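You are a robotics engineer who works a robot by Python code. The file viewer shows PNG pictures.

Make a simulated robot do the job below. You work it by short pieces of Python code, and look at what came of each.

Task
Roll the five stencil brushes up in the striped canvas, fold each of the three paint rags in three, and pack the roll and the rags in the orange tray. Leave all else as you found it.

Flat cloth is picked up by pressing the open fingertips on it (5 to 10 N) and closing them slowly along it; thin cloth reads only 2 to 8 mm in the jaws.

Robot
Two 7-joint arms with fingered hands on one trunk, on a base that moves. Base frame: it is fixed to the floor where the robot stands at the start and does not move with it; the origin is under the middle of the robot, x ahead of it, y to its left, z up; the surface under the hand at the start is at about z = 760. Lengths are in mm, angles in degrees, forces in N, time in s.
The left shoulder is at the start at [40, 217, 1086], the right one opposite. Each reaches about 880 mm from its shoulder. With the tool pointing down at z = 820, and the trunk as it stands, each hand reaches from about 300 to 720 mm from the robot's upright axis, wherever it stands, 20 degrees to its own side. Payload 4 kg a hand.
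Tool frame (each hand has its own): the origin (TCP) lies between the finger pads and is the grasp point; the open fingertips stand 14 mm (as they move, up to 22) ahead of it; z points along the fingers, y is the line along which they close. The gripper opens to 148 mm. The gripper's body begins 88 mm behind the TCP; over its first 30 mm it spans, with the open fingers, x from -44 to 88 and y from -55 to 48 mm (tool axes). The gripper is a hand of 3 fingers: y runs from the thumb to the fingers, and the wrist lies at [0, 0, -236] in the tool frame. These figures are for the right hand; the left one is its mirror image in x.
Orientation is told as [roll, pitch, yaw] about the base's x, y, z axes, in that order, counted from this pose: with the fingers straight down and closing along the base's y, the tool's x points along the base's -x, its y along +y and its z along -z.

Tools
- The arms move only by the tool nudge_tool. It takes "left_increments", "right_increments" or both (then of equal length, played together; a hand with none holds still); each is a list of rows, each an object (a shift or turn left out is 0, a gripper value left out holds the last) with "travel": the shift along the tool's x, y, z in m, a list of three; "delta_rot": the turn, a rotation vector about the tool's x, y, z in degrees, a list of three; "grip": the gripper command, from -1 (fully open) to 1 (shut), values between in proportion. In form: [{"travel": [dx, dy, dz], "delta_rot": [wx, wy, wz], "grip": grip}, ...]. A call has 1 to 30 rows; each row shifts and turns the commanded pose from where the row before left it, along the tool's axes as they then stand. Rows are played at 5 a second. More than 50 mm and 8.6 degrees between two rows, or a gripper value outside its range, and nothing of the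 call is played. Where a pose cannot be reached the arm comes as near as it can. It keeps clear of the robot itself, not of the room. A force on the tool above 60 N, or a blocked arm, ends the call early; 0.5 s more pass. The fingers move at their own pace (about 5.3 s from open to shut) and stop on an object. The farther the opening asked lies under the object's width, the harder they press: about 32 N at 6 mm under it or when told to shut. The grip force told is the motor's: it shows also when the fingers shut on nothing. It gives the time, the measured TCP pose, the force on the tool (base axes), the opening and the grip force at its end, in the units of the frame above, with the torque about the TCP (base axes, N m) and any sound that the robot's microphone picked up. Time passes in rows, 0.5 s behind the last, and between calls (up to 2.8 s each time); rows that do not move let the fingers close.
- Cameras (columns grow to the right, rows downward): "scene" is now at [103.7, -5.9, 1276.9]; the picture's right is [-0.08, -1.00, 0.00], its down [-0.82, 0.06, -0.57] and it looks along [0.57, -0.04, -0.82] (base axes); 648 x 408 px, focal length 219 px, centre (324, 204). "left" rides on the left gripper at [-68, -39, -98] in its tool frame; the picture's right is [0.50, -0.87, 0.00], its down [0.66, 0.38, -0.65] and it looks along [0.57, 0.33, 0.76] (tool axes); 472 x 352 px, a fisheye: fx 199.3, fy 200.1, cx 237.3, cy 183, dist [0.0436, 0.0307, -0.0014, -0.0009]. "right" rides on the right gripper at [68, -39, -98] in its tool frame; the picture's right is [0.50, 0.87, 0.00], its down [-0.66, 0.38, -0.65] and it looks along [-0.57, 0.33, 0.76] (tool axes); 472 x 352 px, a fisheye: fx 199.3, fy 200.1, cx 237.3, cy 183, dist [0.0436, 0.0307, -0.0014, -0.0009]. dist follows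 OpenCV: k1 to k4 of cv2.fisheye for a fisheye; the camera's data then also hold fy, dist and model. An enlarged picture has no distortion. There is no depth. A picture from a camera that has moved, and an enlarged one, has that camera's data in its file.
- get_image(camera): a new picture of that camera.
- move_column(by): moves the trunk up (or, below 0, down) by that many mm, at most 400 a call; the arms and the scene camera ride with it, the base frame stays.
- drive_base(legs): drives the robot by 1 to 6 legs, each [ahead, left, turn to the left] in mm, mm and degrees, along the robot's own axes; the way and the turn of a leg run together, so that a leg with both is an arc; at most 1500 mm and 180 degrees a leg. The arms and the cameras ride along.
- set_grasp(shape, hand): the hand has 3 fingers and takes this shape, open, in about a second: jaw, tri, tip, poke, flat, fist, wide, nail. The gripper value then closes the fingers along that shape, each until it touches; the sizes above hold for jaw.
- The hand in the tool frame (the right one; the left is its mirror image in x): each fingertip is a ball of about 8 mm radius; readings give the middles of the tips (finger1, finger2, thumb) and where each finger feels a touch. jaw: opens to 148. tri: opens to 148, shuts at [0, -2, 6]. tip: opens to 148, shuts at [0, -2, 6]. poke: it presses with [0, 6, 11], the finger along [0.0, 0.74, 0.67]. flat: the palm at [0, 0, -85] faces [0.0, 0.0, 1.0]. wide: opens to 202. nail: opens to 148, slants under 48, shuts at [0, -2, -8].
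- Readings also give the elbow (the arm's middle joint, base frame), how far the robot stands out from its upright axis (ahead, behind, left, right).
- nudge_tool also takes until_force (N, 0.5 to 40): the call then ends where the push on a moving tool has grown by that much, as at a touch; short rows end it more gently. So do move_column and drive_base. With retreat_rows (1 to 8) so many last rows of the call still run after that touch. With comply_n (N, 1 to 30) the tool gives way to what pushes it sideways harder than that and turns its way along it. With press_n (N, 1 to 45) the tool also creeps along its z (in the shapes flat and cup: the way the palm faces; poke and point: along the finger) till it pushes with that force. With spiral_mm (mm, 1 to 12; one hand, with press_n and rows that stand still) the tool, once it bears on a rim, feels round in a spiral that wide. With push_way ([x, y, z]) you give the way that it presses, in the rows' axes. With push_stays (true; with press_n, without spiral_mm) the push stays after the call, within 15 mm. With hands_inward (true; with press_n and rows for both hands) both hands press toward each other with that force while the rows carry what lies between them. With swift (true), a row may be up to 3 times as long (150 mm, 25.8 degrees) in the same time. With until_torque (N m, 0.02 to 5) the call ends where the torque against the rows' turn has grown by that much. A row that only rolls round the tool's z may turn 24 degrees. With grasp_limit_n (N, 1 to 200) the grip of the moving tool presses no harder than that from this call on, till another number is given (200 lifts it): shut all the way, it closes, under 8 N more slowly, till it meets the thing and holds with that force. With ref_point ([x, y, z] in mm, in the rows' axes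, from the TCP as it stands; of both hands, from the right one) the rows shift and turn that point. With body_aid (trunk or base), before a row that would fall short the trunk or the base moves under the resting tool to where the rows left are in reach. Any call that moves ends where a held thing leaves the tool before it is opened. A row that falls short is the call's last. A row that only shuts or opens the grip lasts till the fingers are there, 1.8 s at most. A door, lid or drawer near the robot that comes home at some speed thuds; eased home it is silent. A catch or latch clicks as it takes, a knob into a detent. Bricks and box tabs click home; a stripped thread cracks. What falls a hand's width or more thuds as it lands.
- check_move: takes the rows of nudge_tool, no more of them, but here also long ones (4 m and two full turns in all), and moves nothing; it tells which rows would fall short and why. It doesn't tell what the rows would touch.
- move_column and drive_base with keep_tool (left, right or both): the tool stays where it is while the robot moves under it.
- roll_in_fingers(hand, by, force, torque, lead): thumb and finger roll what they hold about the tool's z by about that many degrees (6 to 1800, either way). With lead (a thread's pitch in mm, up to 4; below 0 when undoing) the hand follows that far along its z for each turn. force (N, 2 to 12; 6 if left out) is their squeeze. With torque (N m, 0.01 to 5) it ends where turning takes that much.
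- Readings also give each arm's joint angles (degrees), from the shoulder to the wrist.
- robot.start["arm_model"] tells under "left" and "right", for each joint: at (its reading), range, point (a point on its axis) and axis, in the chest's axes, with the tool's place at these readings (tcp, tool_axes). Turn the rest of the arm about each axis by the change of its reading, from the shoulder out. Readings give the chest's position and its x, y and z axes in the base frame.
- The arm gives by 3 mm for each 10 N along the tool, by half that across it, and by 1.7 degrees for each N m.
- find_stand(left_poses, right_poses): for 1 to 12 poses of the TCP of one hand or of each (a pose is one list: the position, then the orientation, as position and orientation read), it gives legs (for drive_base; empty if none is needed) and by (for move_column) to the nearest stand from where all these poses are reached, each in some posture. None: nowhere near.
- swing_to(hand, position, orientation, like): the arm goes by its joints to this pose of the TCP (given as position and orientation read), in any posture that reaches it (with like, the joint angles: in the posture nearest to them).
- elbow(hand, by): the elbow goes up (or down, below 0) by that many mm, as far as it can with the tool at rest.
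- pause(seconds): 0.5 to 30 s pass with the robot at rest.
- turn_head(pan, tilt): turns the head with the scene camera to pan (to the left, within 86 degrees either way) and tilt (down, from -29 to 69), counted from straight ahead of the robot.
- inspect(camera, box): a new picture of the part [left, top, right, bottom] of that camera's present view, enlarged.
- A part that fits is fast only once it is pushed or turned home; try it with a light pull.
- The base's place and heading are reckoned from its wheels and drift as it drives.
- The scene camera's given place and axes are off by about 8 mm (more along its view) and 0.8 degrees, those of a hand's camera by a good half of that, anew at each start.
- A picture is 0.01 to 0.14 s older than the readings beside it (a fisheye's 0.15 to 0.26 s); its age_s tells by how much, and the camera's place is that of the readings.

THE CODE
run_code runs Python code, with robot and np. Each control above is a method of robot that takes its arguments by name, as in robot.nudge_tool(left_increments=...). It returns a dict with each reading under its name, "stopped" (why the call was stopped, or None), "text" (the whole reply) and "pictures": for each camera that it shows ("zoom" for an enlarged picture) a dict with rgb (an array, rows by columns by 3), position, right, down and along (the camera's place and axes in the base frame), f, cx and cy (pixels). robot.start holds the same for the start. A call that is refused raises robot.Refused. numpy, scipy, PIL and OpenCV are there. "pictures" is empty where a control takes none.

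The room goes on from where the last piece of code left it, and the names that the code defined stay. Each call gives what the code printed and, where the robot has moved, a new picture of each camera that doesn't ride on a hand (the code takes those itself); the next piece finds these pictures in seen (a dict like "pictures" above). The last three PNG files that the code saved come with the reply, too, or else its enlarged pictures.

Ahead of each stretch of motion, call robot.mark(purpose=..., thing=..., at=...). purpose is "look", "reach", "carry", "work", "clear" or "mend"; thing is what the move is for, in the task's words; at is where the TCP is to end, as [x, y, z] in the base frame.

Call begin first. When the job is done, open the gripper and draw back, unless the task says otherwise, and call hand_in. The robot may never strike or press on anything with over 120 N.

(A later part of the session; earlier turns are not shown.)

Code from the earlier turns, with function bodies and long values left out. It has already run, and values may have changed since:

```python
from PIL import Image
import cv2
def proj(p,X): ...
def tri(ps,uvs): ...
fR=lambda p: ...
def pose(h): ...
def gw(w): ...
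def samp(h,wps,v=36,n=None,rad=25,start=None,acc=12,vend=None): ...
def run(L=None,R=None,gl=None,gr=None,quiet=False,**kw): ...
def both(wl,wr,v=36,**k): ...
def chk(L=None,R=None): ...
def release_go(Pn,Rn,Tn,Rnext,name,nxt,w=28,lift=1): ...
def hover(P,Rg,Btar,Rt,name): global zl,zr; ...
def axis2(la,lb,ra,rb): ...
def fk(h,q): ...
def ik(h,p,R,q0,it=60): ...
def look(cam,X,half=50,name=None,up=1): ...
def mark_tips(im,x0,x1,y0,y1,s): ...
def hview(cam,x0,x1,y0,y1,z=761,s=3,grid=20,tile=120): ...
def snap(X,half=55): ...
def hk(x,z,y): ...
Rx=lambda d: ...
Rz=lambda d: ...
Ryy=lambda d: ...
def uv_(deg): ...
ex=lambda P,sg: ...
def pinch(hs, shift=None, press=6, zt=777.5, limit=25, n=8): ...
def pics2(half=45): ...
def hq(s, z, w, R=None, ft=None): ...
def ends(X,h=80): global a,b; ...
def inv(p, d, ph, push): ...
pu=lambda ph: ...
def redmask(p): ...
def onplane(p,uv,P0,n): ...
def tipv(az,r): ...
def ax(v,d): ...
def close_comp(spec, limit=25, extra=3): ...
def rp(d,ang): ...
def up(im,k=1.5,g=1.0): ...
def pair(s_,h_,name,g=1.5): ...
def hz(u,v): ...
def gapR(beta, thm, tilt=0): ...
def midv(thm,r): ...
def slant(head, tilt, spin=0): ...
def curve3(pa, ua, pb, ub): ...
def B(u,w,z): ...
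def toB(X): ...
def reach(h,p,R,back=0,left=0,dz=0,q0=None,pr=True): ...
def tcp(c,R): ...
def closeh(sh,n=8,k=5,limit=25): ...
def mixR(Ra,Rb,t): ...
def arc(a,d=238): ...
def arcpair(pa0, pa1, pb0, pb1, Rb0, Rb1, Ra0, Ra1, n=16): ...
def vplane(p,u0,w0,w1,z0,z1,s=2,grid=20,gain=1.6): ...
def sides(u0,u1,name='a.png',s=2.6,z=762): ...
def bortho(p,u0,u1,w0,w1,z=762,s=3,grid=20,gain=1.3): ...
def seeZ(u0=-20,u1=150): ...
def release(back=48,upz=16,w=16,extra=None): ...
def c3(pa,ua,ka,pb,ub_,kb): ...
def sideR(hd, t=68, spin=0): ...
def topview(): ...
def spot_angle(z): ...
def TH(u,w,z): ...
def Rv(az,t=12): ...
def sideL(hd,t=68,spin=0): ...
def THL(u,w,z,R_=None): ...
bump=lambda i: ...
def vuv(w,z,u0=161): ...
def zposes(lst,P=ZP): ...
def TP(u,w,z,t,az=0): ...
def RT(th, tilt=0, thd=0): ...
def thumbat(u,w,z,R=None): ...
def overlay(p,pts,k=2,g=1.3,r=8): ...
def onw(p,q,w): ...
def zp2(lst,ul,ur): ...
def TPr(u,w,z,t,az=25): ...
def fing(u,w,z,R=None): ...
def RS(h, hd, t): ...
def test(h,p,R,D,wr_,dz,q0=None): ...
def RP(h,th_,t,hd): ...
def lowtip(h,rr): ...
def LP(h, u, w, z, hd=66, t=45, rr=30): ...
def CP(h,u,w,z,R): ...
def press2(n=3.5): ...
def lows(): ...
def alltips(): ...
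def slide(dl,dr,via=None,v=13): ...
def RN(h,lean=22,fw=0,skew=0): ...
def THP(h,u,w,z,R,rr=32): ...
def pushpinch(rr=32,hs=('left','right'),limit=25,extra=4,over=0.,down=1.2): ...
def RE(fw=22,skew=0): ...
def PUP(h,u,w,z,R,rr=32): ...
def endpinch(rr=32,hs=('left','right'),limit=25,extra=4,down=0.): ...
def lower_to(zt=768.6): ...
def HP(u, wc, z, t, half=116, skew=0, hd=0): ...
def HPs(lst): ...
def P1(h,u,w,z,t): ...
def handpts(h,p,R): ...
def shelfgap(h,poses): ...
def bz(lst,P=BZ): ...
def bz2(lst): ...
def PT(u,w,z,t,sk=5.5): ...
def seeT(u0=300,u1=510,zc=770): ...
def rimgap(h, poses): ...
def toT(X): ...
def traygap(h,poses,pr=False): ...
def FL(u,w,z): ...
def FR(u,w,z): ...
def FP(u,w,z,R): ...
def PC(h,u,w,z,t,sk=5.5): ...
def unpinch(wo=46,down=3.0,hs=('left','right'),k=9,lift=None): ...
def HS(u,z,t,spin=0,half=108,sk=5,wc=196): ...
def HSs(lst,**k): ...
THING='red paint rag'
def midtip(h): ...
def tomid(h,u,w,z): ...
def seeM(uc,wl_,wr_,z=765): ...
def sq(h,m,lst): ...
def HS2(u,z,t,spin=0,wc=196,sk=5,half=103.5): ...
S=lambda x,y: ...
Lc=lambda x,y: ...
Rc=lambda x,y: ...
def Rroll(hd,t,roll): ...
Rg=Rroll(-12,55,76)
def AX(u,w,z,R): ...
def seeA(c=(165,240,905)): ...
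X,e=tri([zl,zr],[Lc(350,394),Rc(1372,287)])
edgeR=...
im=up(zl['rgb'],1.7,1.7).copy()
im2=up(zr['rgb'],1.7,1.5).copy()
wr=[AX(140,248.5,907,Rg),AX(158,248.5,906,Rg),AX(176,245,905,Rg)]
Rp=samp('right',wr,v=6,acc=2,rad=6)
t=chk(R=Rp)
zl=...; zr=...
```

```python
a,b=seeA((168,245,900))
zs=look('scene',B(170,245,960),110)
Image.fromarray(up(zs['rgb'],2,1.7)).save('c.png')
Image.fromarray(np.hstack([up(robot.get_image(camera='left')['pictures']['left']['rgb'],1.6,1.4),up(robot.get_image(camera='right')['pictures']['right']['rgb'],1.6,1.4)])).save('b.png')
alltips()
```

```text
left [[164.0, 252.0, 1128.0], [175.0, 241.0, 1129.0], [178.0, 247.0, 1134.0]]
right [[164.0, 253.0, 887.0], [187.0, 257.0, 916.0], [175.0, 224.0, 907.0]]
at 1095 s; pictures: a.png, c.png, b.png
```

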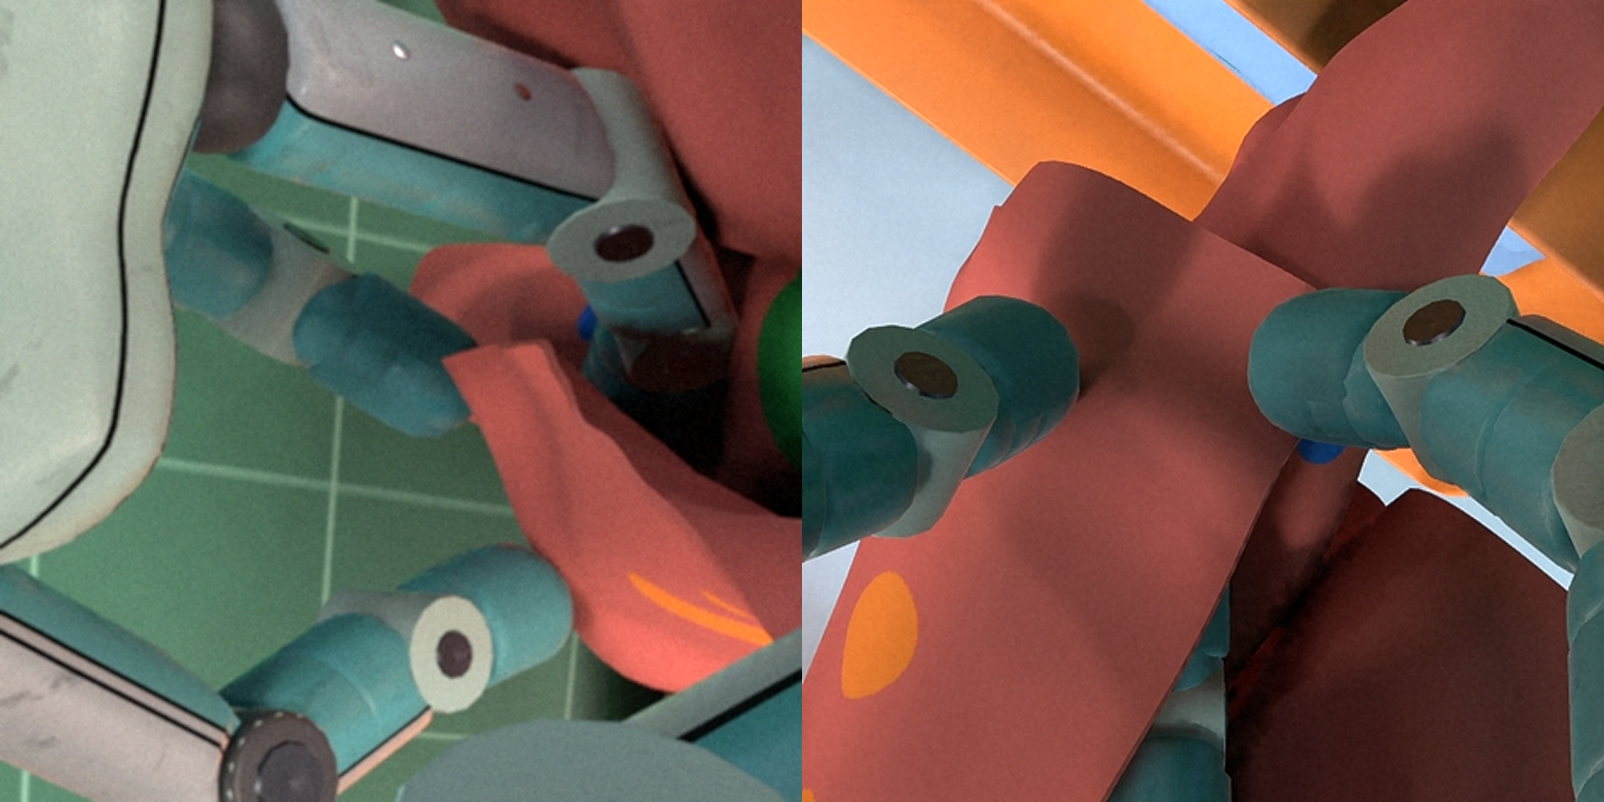

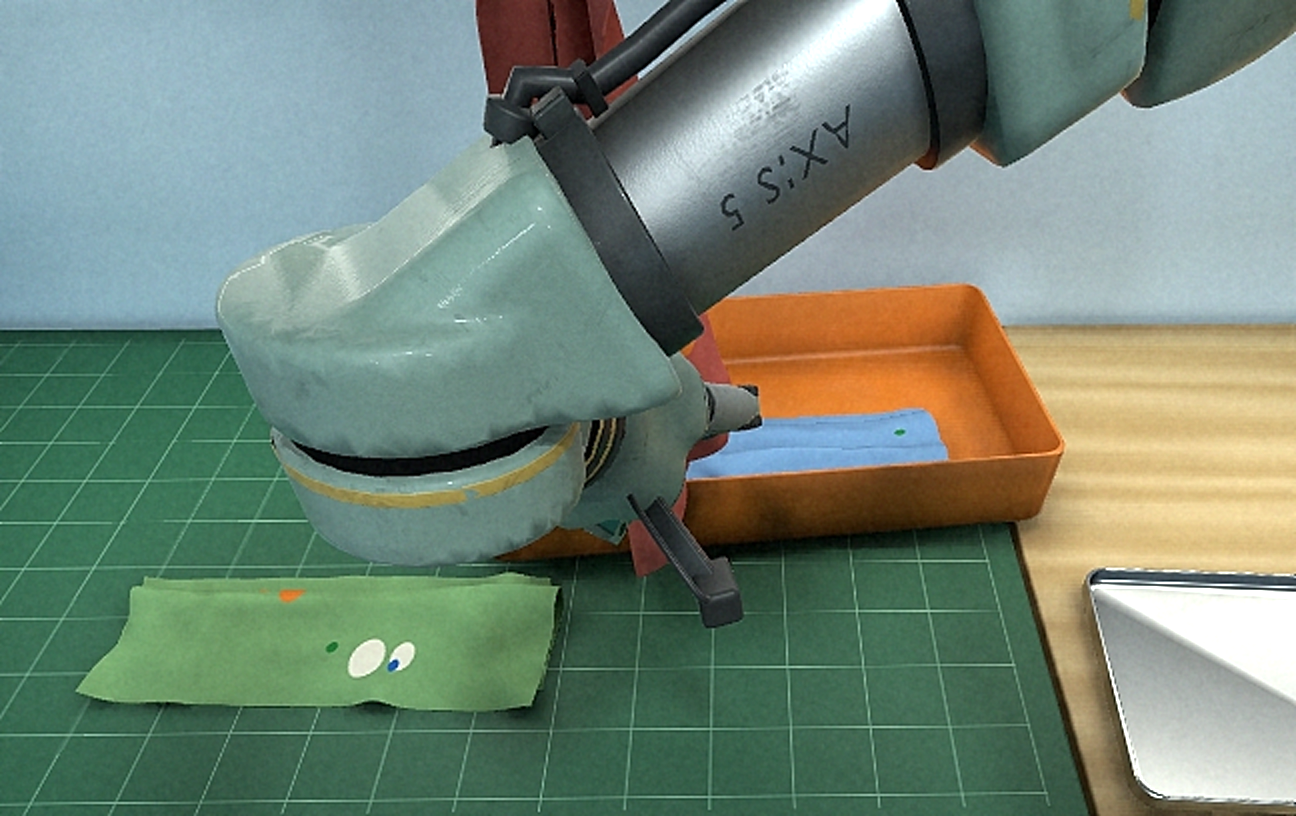

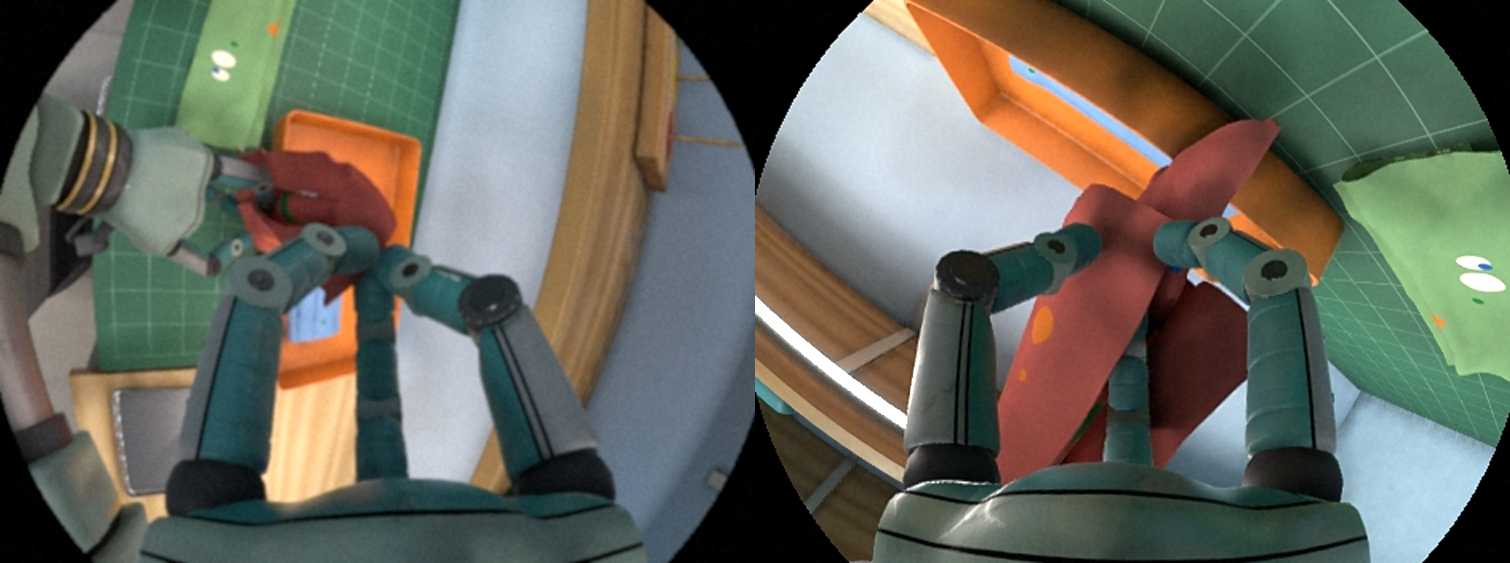

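```python
robot.mark(purpose='mend',thing=THING,at=[float(x) for x in AX(175,250,908,Rg)[0]])
W=samp('right',[AX(175,250,908,Rg)],v=2,acc=2,n=5)
r=run(R=W,gr=gw(38))
a,b=seeA((168,245,900)); alltips()
```

```text
right [428.7, 511.7, 911.6] [-19.2, -52.6, 20.0] F [0.8, -2.6, 1.6] w 37.8 gf 0.0 tips [[22.6, 14.1, 6.2], [-23.3, 12.5, 6.5], [0.1, -27.2, 6.1]]
 t 1096.6 stopped None {"right joints allow a turn about the tool's z of": [10.0, -150.0]}
left [[164.0, 252.0, 1129.0], [175.0, 241.0, 1129.0], [178.0, 248.0, 1134.0]]
right [[162.0, 261.0, 887.0], [190.0, 265.0, 924.0], [173.0, 223.0, 913.0]]
at 1097 s; pictures: scene, a.png
```

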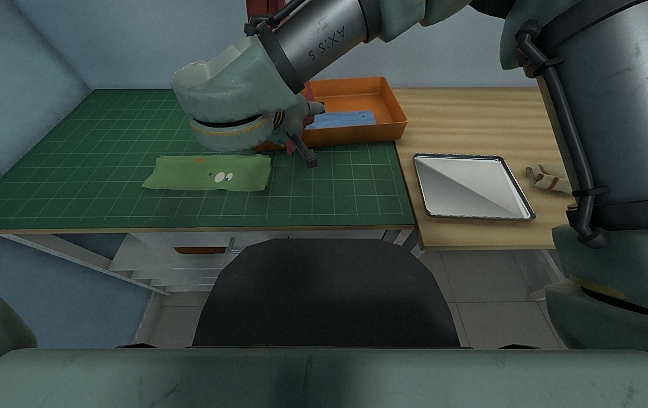

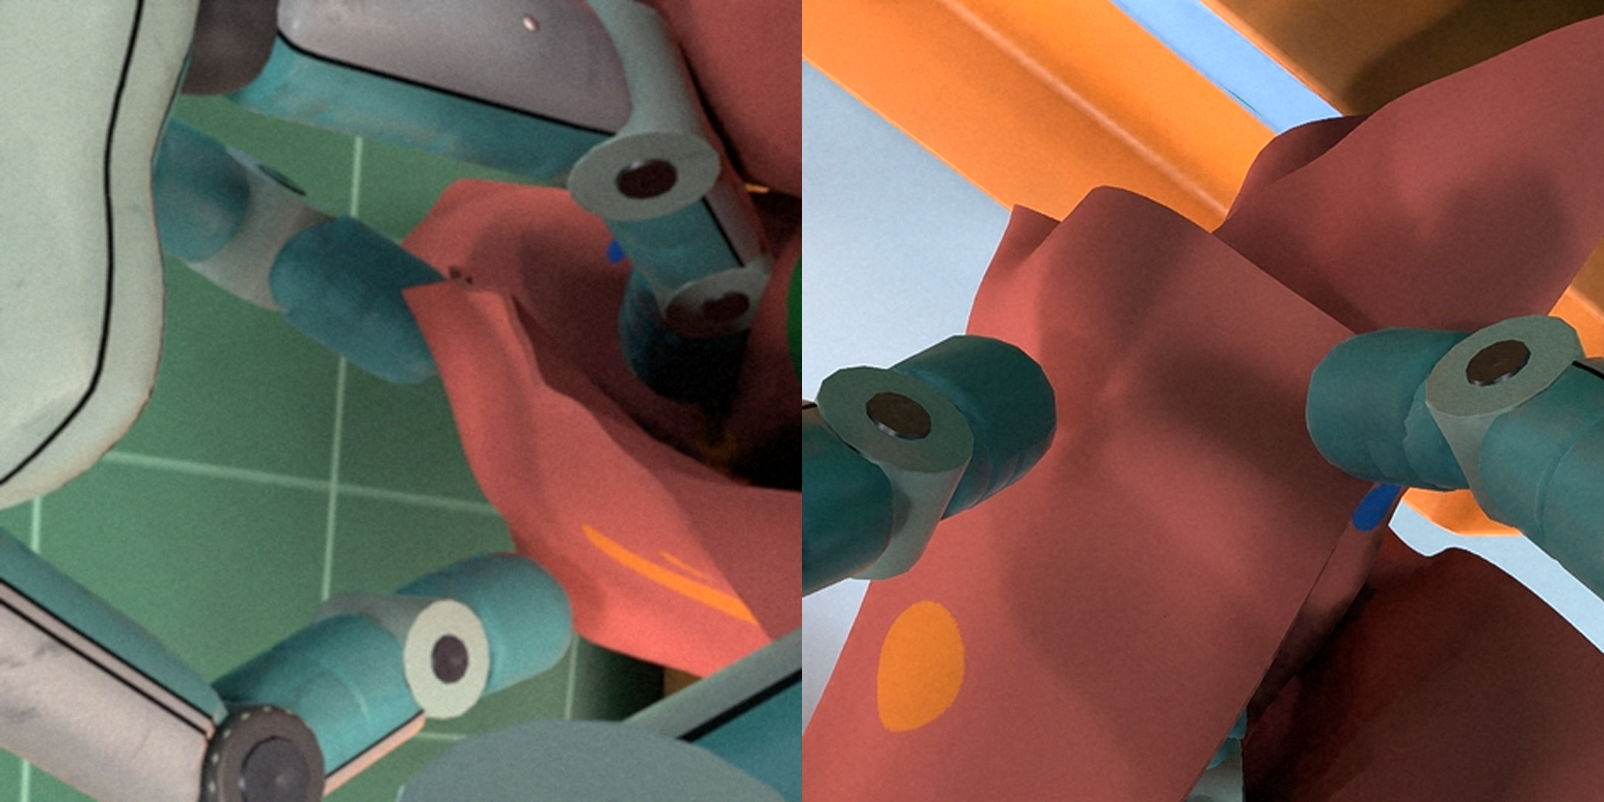

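```python
p,R=pose('right')
sh=-7*R[:,1]+3*R[:,2]
robot.mark(purpose='mend',thing=THING,at=[float(x) for x in p+sh])
r=closeh({'right':sh},n=11,k=6)
a,b=seeA(tuple(toB(pose('right')[0]))); alltips()
```

```text
right [432.2, 505.5, 911.6] [-19.2, -52.6, 20.0] F [2.0, -3.2, 3.4] w 0.0 gf 25.0 tips [[7.3, 3.9, 8.4], [-6.7, 3.2, 7.9], [0.6, -7.5, 8.2]]
 t 1099.3 stopped None {'left_mean force': [-1.3, -1.9, -2.4], 'right_mean force': [1.78, -2.75, 3.06], "right joints allow a turn about the tool's z of": [10.0, -160.0]}
left [[164.0, 252.0, 1128.0], [175.0, 241.0, 1129.0], [178.0, 247.0, 1134.0]]
right [[175.0, 246.0, 900.0], [183.0, 247.0, 912.0], [178.0, 235.0, 908.0]]
at 1100 s; pictures: scene, a.png
```

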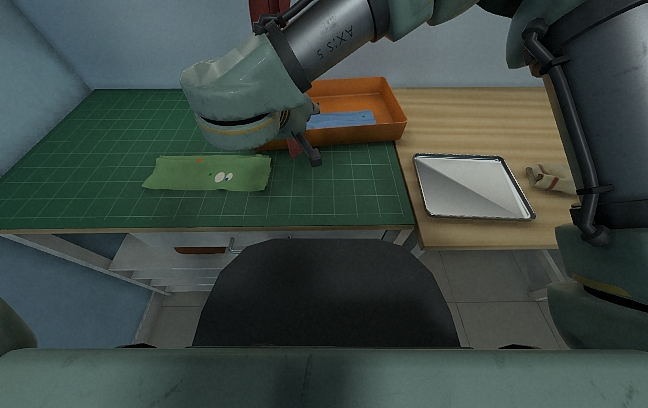

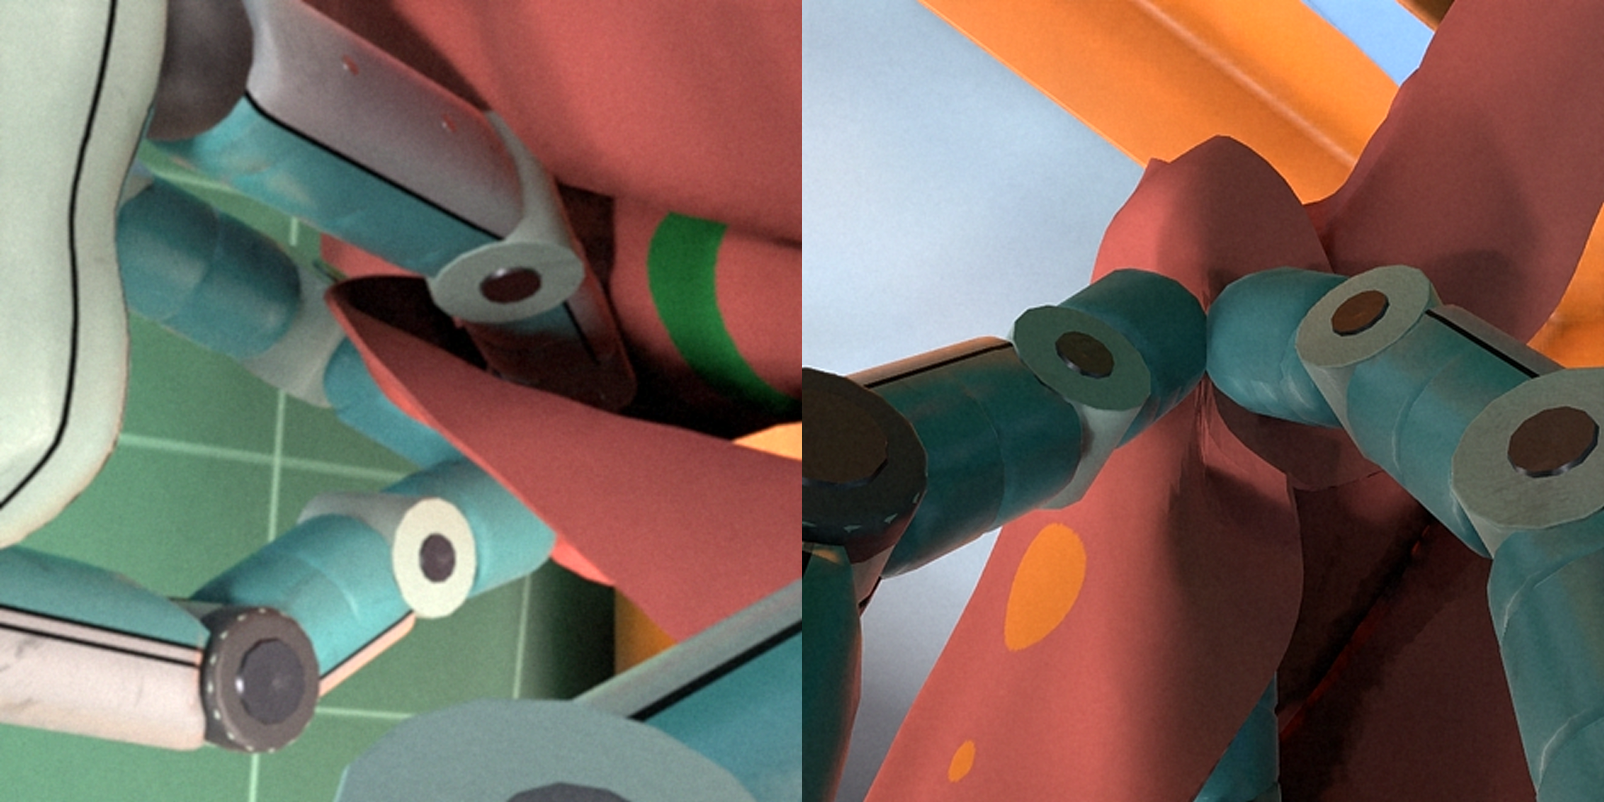

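```python
(pl,Rl0),(pr,Rr0)=pose('left'),pose('right')
(pl1,Rl1),(pr1,Rr1)=HS(185,1112,56,0,half=106,sk=5,wc=197)
print(np.linalg.norm(pl+6*Rl0[:,2]-pr-6*Rr0[:,2]))
A_,B_=arcpair(pl+6*Rl0[:,2],pl1+6*Rl1[:,2],pr+6*Rr0[:,2],pr1+6*Rr1[:,2],Rr0,Rr1,Rl0,Rl1,n=22)
L=[(p-6*R[:,2],R) for p,R in A_]; Rr_=[(p-6*R[:,2],R) for p,R in B_]
for (p,R),(q,Q) in zip(A_,B_): print(toB(p).round(),toB(q).round(),round(np.linalg.norm(p-q)))
chk(L,Rr_); print(shelfgap('left',L),shelfgap('right',Rr_),traygap('right',Rr_))
```

```text
223.7763615331262
[ 176.  246. 1132.] [178. 240. 908.] 223
[ 176.  247. 1131.] [178. 233. 909.] 222
[ 176.  250. 1130.] [180. 220. 912.] 221
[ 176.  253. 1129.] [181. 205. 916.] 219
[ 176.  256. 1128.] [183. 191. 921.] 217
[ 176.  259. 1127.] [184. 178. 928.] 215
[ 176.  262. 1126.] [185. 165. 936.] 214
[ 176.  265. 1125.] [187. 153. 945.] 212
[ 176.  269. 1124.] [188. 142. 955.] 211
[ 176.  272. 1123.] [189. 132. 966.] 210
[ 176.  275. 1122.] [190. 123. 977.] 210
[ 176.  278. 1121.] [191. 115. 990.] 209
[ 176.  281. 1120.] [ 191.  108. 1003.] 209
[ 176.  284. 1118.] [ 192.  102. 1017.] 209
[ 176.  287. 1117.] [ 193.   97. 1032.] 209
[ 176.  290. 1116.] [ 193.   93. 1047.] 210
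[ 176.  293. 1115.] [ 194.   91. 1063.] 210
[ 176.  296. 1114.] [ 194.   90. 1079.] 211
[ 176.  299. 1113.] [ 194.   90. 1093.] 211
[ 176.  301. 1113.] [ 194.   90. 1104.] 212
[ 176.  302. 1112.] [ 194.   91. 1110.] 212
[ 176.  303. 1112.] [ 194.   91. 1112.] 212
every row is in reach
left fingertips at the last pose, as now bent (base frame): [[422.0, 576.0, 1109.0], [424.0, 560.0, 1107.0], [430.0, 564.0, 1114.0]]
right fingertips at the last pose, as now bent (base frame): [[476.0, 350.0, 1107.0], [473.0, 364.0, 1107.0], [481.0, 358.0, 1117.0]]
109 94 96
at 1100 s; pictures: scene
```

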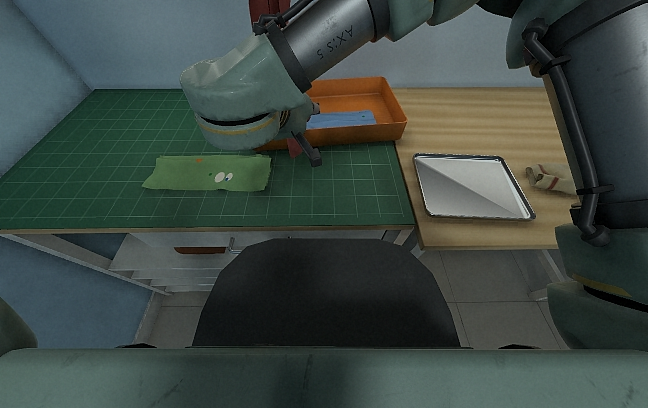

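```python
robot.mark(purpose='carry',thing=THING,at=[float(x) for x in pr1])
r=run(L,Rr_)
robot.pause(seconds=1.0)
zs=look('scene',B(190,197,960),135)
Image.fromarray(up(zs['rgb'],2,1.7)).save('c.png')
il=robot.get_image(camera='left')['pictures']['left']; ir=robot.get_image(camera='right')['pictures']['right']
Image.fromarray(np.hstack([up(il['rgb'],1.7,1.4),up(ir['rgb'],1.7,1.4)])).save('b.png')
alltips()
```

```text
left [421.9, 561.0, 1115.4] [-56.0, 0.1, 103.1] F [-1.7, -5.0, -3.3] w 0.0 gf 24.7 tips [[-13.1, 3.8, 6.1], [1.2, 5.4, 6.0], [-0.3, -4.0, 7.3]]
right [469.7, 356.6, 1115.9] [-56.1, -0.1, 103.5] F [0.6, 0.8, 2.8] w 0.0 gf 25.1 tips [[7.3, 3.9, 8.4], [-4.5, 3.6, 6.9], [0.4, -9.3, 7.5]]
 t 1104.5 stopped None {"left joints allow a turn about the tool's z of": [250.0, -140.0], "right joints allow a turn about the tool's z of": [150.0, -240.0]}
left [[172.0, 314.0, 1109.0], [172.0, 299.0, 1108.0], [179.0, 301.0, 1115.0]]
right [[193.0, 84.0, 1108.0], [191.0, 96.0, 1109.0], [199.0, 92.0, 1119.0]]
at 1106 s; pictures: scene, c.png, b.png
```

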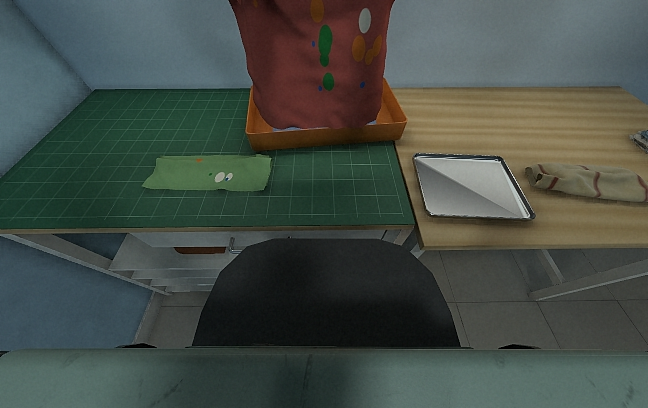

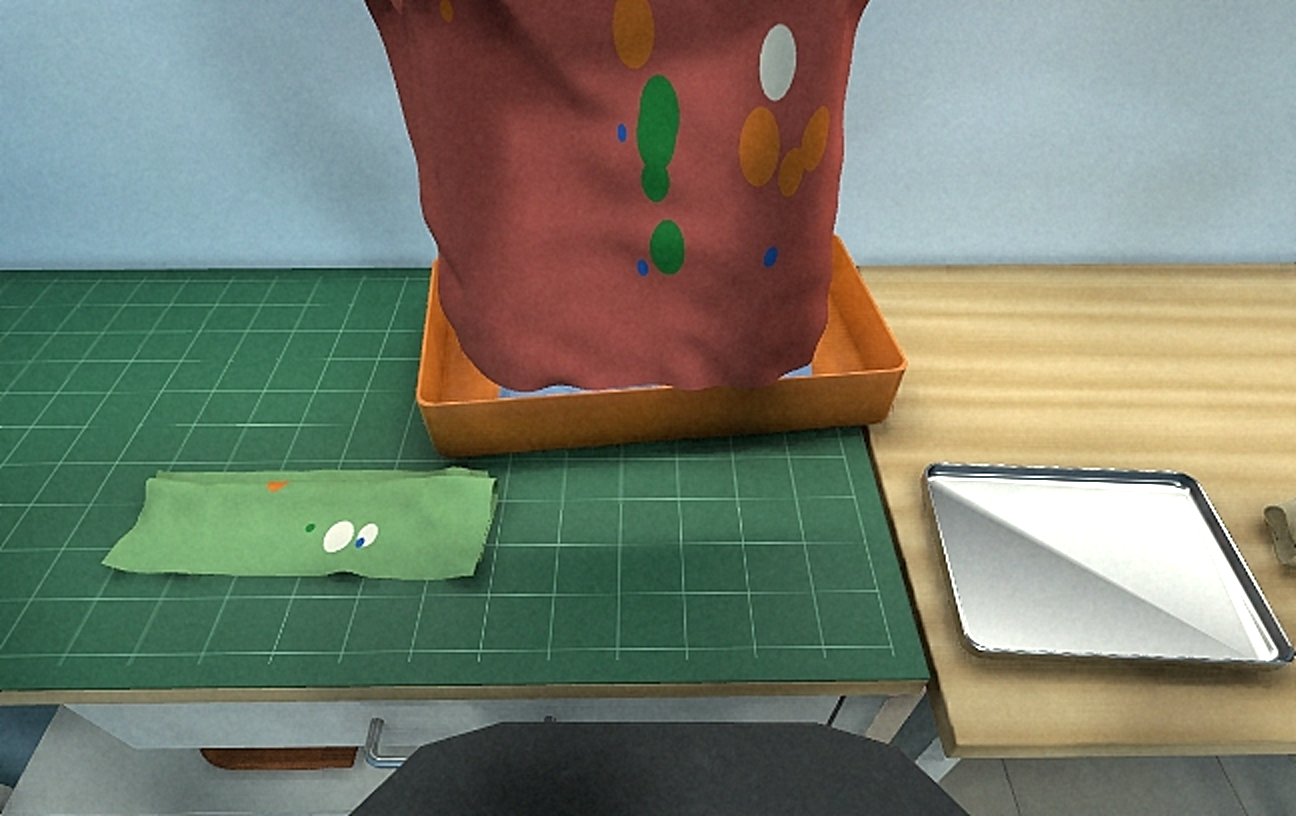

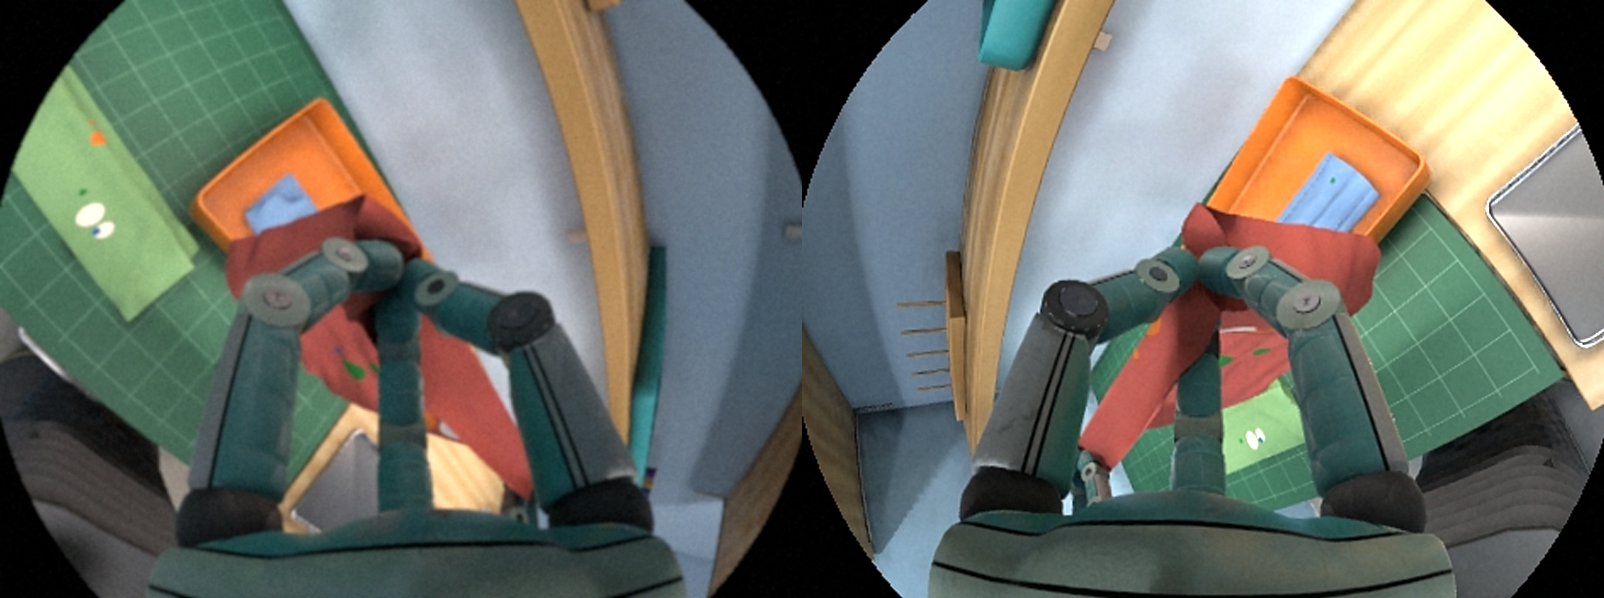

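```python
a=look('left',B(185,200,850),70); b=look('right',B(185,200,850),70)
Image.fromarray(np.hstack([up(a['rgb'],1.7,1.4),up(b['rgb'],1.7,1.4)])).save('a.png')
zs=look('scene',B(190,197,860),55)
Image.fromarray(up(zs['rgb'],1.9,1.8)).save('c.png')
print(toB(zs['position']),toB(a['position']),toB(b['position']))
```

```text
[-221.28590451  196.36056127 1171.13912611] [ 104.83280721  364.64243159 1200.77668392] [ 131.12482966   16.31075275 1203.14242144]
at 1106 s; pictures: a.png, c.png
```

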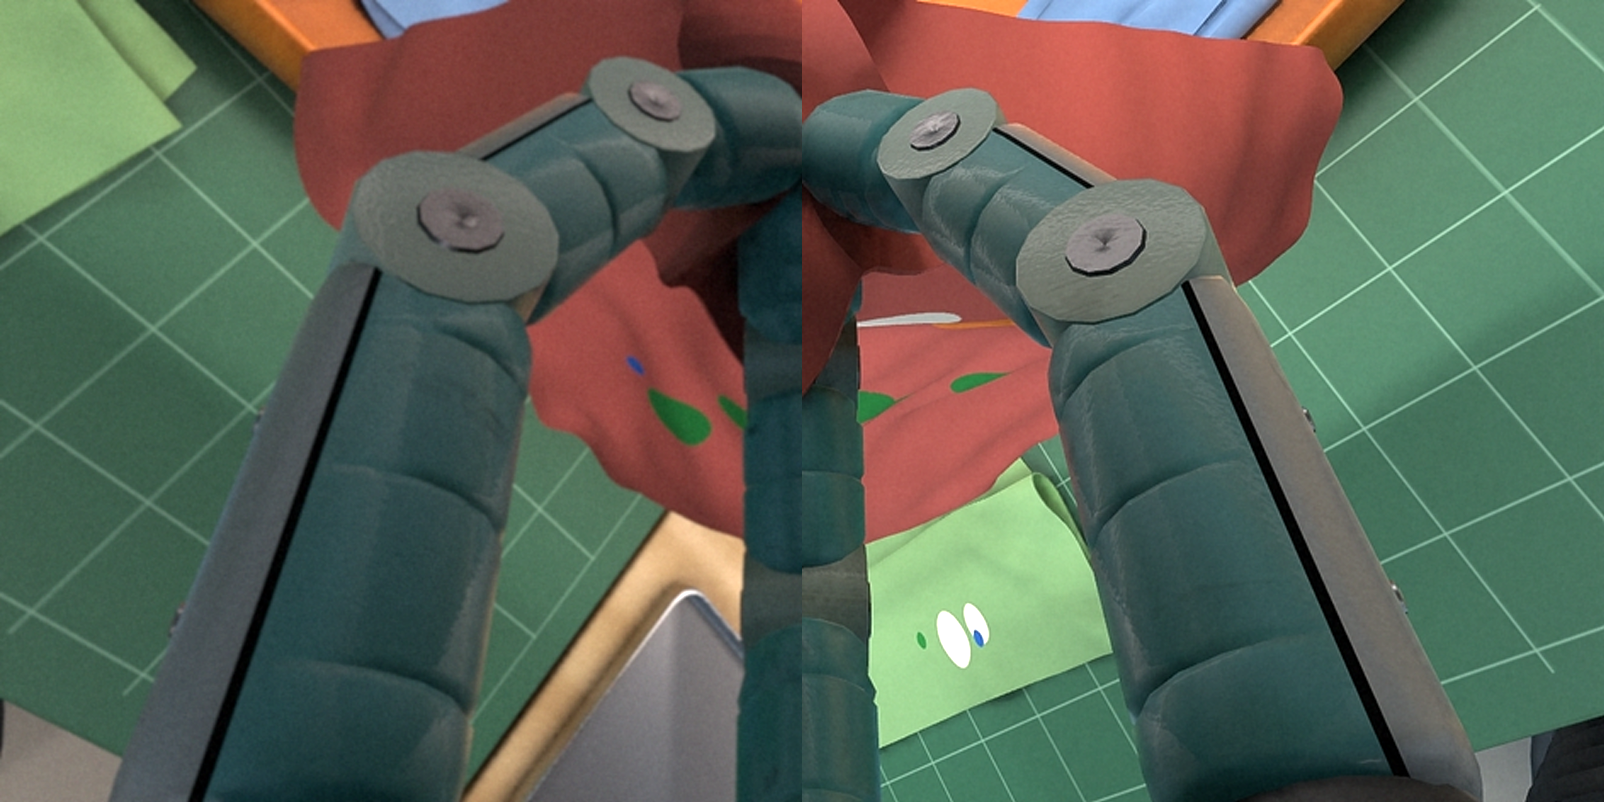

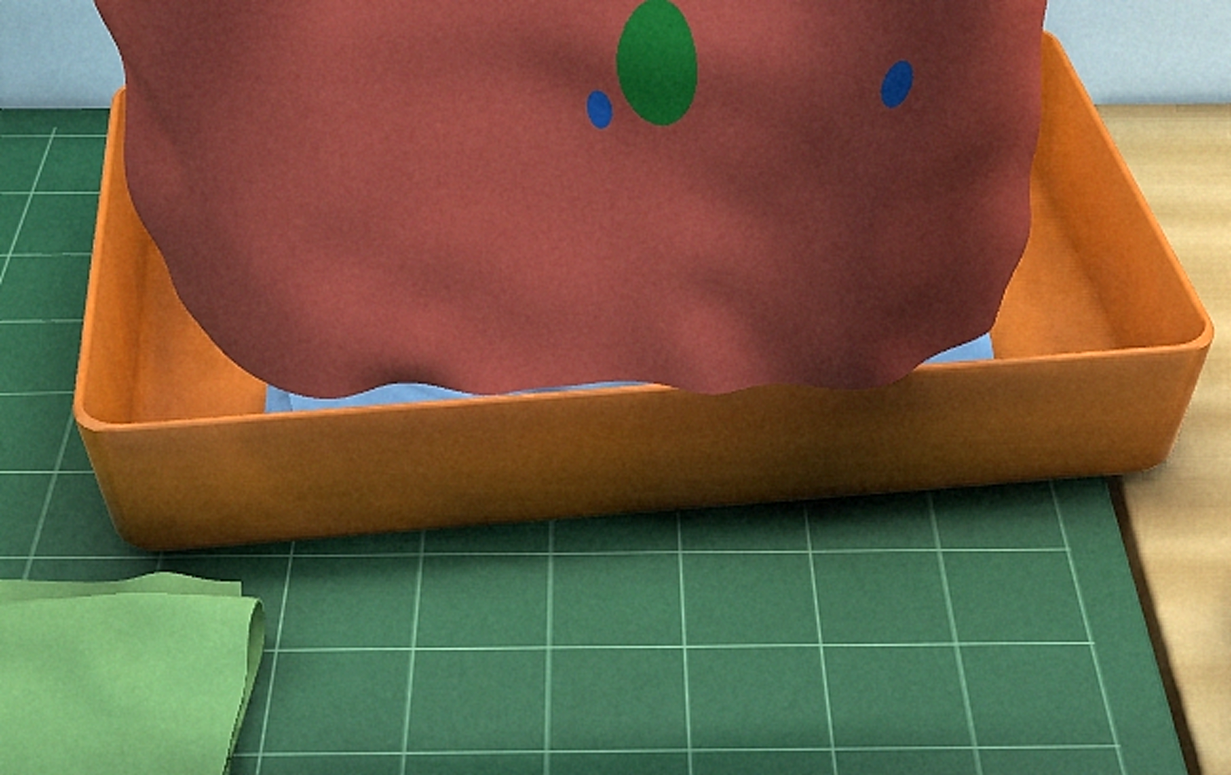

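```python
sc=[(125,160),(135,205),(170,275),(190,315),(230,360),(280,388),(330,398),(370,390),(410,383),(450,389),(490,396),(550,388),(620,381),(670,386),(720,394),(790,383),(830,386),(870,389),(905,378),(930,358),(990,330),(1005,285),(1030,235),(1032,170)]
print('left cam');E=c3(a,[(305,50),(295,140),(335,228),(530,400),(545,425),(590,440),(610,480),(680,515),(742,540)],1.7,zs,sc,1.9)
print('right cam');E=c3(b,[(x-802,y) for x,y in [(1320,48),(1342,100),(1315,170),(1305,235),(1240,285),(1055,435),(990,490),(865,545)]],1.7,zs,sc,1.9)
for sp,lp in (((598,108),(635,366)),):
    X,e=tri([zs,a],[S(*sp),Lc(*lp)]); print(toB(X).round(),e)
for q in [(125,160),(135,205),(170,275)]:
    X,e=tri([zs,a],[S(*q),Lc(305,50)]); print(q,toB(X).round(),e)
for q in [(990,330),(1030,235),(1032,170)]:
    X,e=tri([zs,b],[S(*q),Rc(1320,48)]); print(q,toB(X).round(),e)
```

```text
left cam
[[204.0, 335.0, 905.0], [194.0, 311.0, 864.0], [183.0, 281.0, 865.0], [192.0, 176.0, 860.0], [189.0, 163.0, 860.0], [200.0, 138.0, 856.0], [193.0, 118.0, 859.0], [202.0, 83.0, 872.0], [205.0, 74.0, 905.0]]
right cam
[[230.0, 66.0, 888.0], [218.0, 75.0, 869.0], [208.0, 98.0, 857.0], [192.0, 112.0, 861.0], [190.0, 140.0, 863.0], [184.0, 240.0, 864.0], [180.0, 283.0, 867.0], [185.0, 327.0, 908.0]]
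[204. 201. 944.] [array([ 1., -1.]), array([-1.1, -0.4])]
(125, 160) [195. 336. 933.] [array([-3.6,  1.9]), array([5.1, 2.2])]
(135, 205) [199. 336. 918.] [array([-0.4,  0.3]), array([0.7, 0.2])]
(170, 275) [208. 334. 890.] [array([ 0.5, -0.2]), array([-0.5, -0.3])]
(990, 330) [242.  71. 846.] [array([-2.8, -1.6]), array([ 4.1, -1.1])]
(1030, 235) [230.  66. 888.] [array([-0.1, -0.1]), array([ 0.2, -0.1])]
(1032, 170) [226.  67. 910.] [array([6.9, 3.7]), array([-10.,   3.])]
at 1106 s; pictures: none, as the robot has not moved
```

```python
a=look('left',B(190,120,1085),60); b=look('right',B(180,270,1085),60)
Image.fromarray(np.hstack([up(a['rgb'],1.7,1.5),up(b['rgb'],1.7,1.5)])).save('a.png')
a2=look('left',B(185,305,1090),100); b2=look('right',B(200,90,1090),100)
Image.fromarray(np.hstack([up(a2['rgb'],1.7,1.5),up(b2['rgb'],1.7,1.5)])).save('b.png')
zs2=look('scene',B(190,197,930),75)
Image.fromarray(up(zs2['rgb'],1.9,1.8)).save('c.png')
```

```text
at 1106 s; pictures: a.png, b.png, c.png
```

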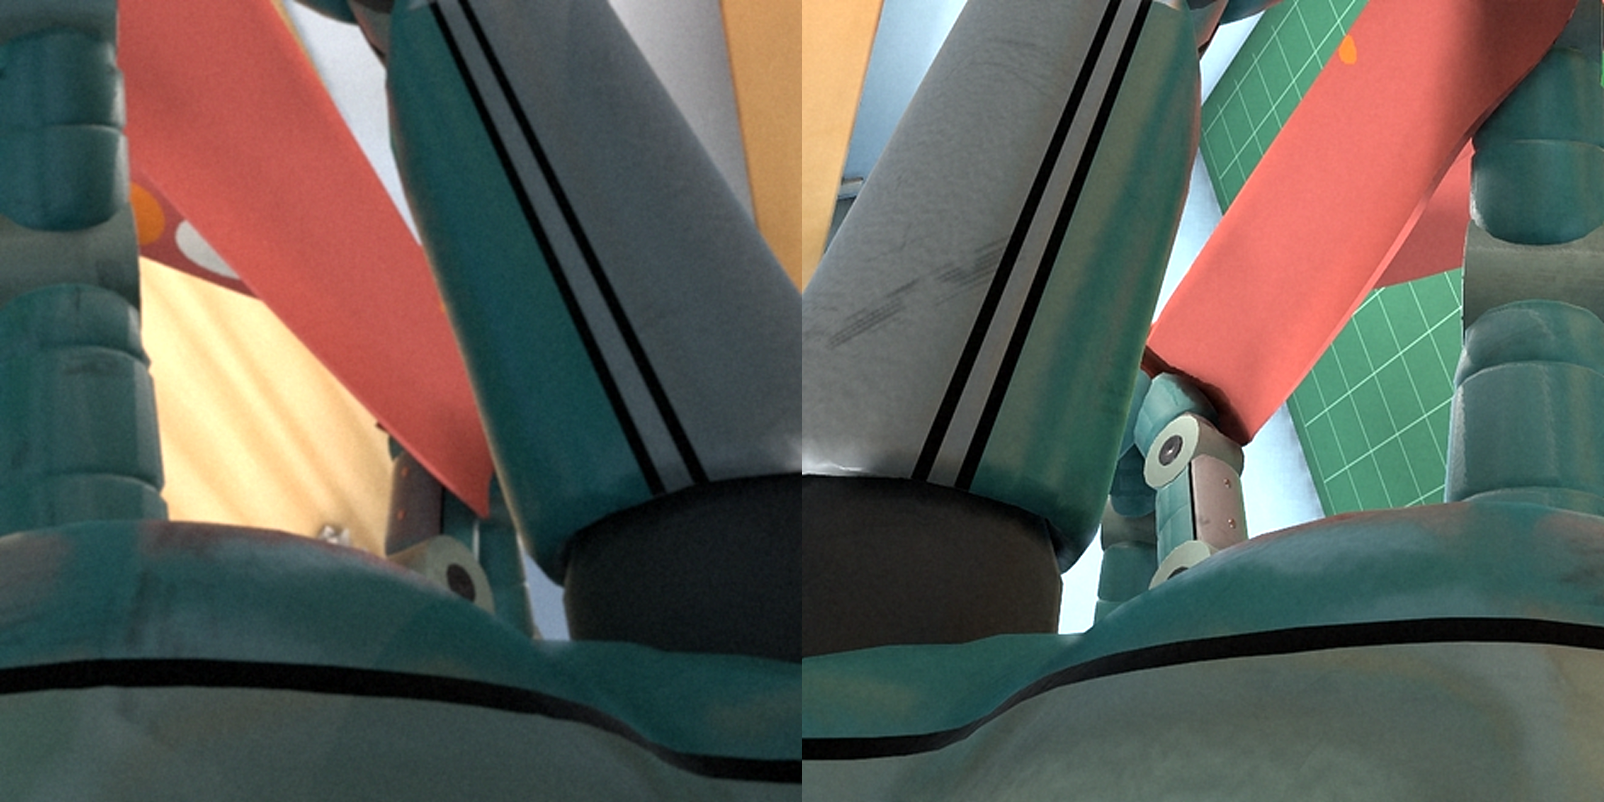

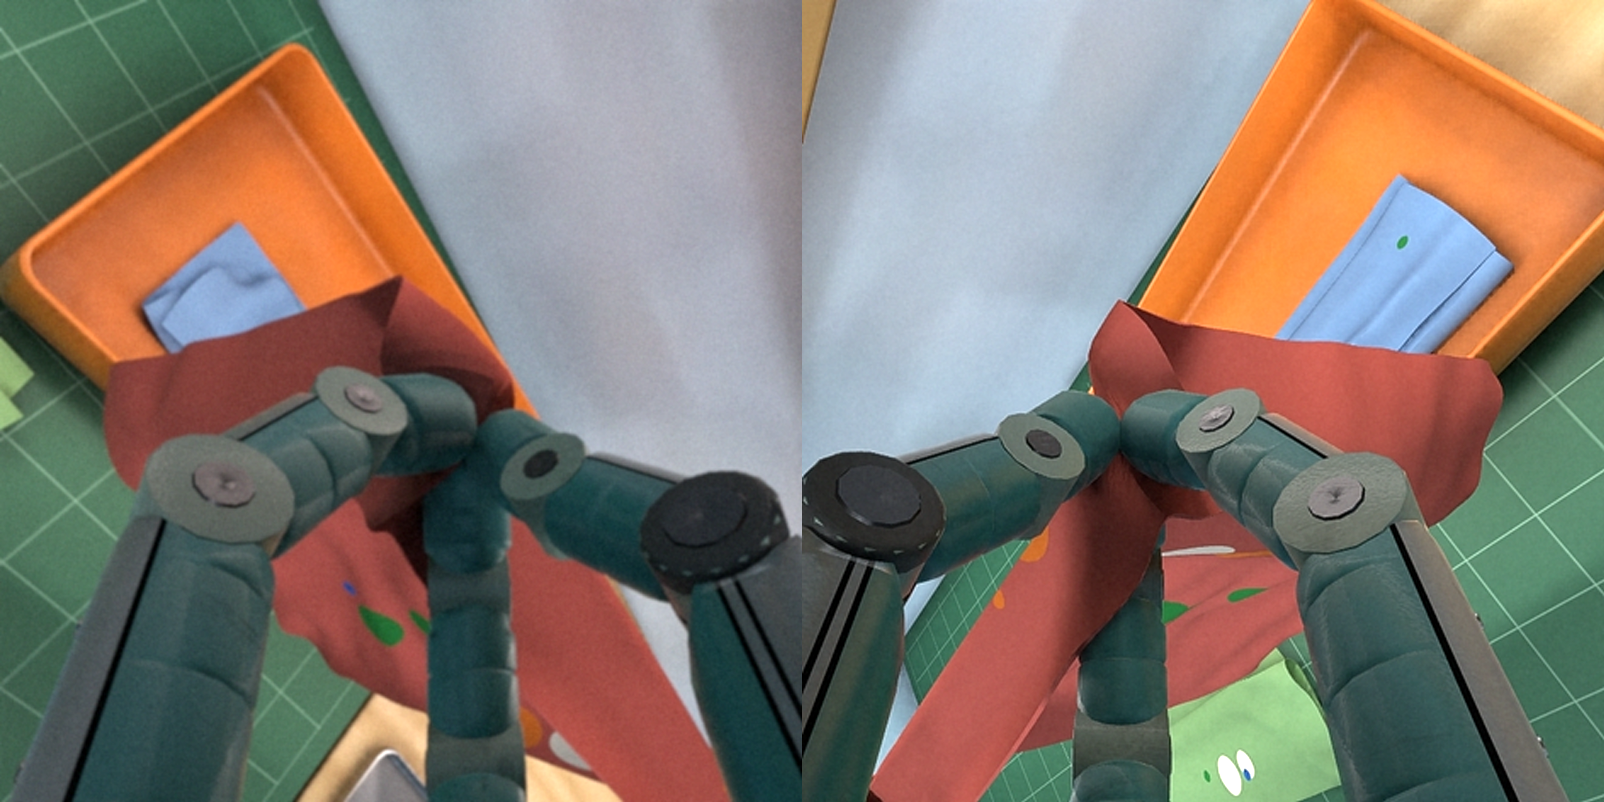

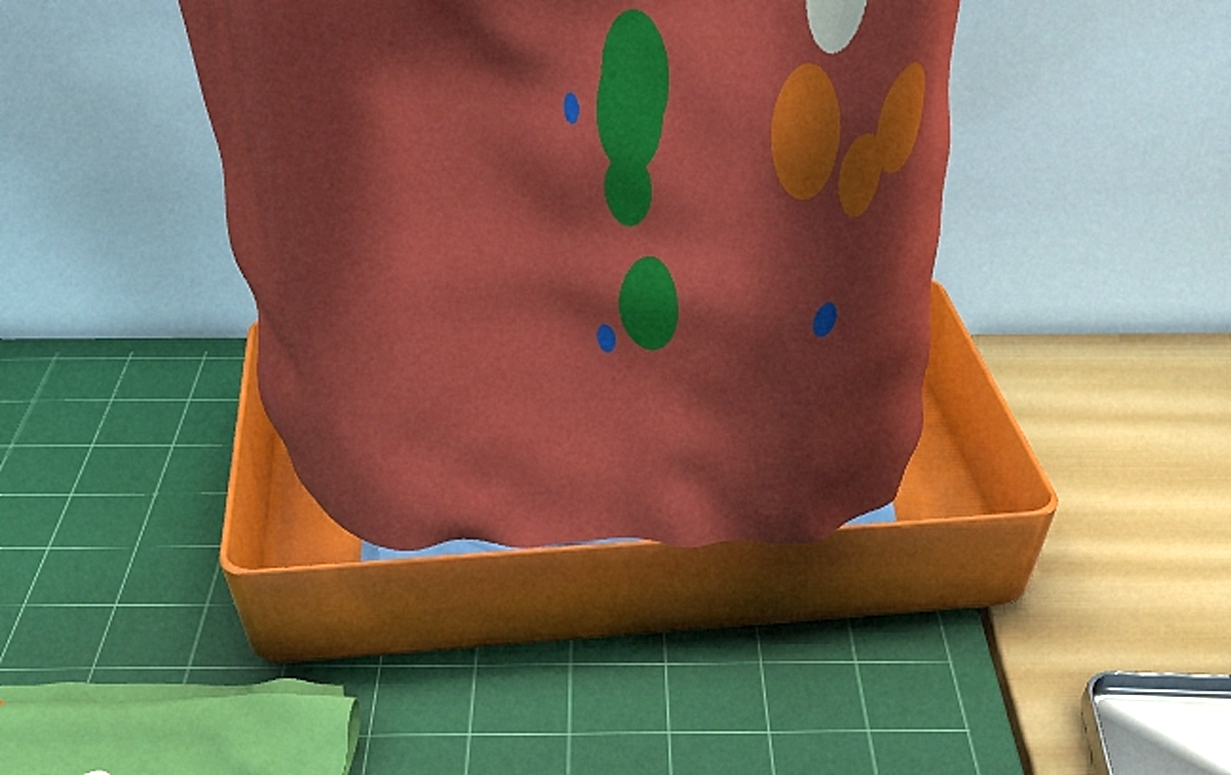

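```python
KW=dict(half=105.5,sk=5,wc=193)
wl,wr=HSs([(235,1108,64,8),(278,1097,70,15),(318,1054,72,18),(378,1042,72,18)],**KW)
L,Rr_=both(wl,wr,v=16,acc=4)
print(len(L),shelfgap('left',L),shelfgap('right',Rr_)); chk(L,Rr_)
```

```text
18 17 6
every row is in reach
left fingertips at the last pose, as now bent (base frame): [[614.0, 600.0, 1035.0], [618.0, 585.0, 1037.0], [621.0, 591.0, 1046.0]]
right fingertips at the last pose, as now bent (base frame): [[669.0, 375.0, 1035.0], [667.0, 386.0, 1040.0], [673.0, 379.0, 1049.0]]
at 1106 s; pictures: scene
```

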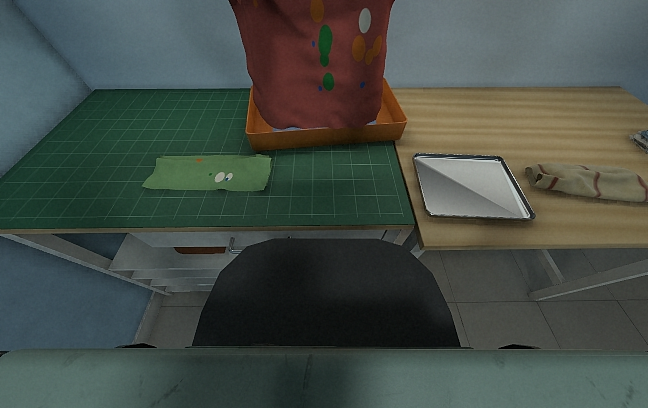

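```python
wl,wr=HSs([(235,1108,64,8),(276,1097,71,16),(316,1052,74,20),(374,1038,74,20)],**KW)
L,Rr_=both(wl,wr,v=15,acc=3.5)
g=(shelfgap('left',L),shelfgap('right',Rr_)); print(len(L),g); t=chk(L,Rr_)
if 'every row' in t and min(g)>=13:
    robot.mark(purpose='carry',thing=THING,at=[float(x) for x in L[-1][0]])
    r=run(L,Rr_); robot.pause(seconds=0.6)
    zs=look('scene',B(385,195,830),55); Image.fromarray(up(zs['rgb'],1.9,1.8)).save('c.png')
    a=look('left',B(385,280,790),70); b=look('right',B(395,110,790),70)
    Image.fromarray(np.hstack([up(a['rgb'],1.7,1.5),up(b['rgb'],1.7,1.5)])).save('a.png')
```

```text
20 (23, 10)
every row is in reach
left fingertips at the last pose, as now bent (base frame): [[610.0, 599.0, 1031.0], [615.0, 585.0, 1034.0], [617.0, 591.0, 1042.0]]
right fingertips at the last pose, as now bent (base frame): [[665.0, 375.0, 1031.0], [663.0, 386.0, 1036.0], [669.0, 378.0, 1045.0]]
at 1106 s; pictures: scene
```

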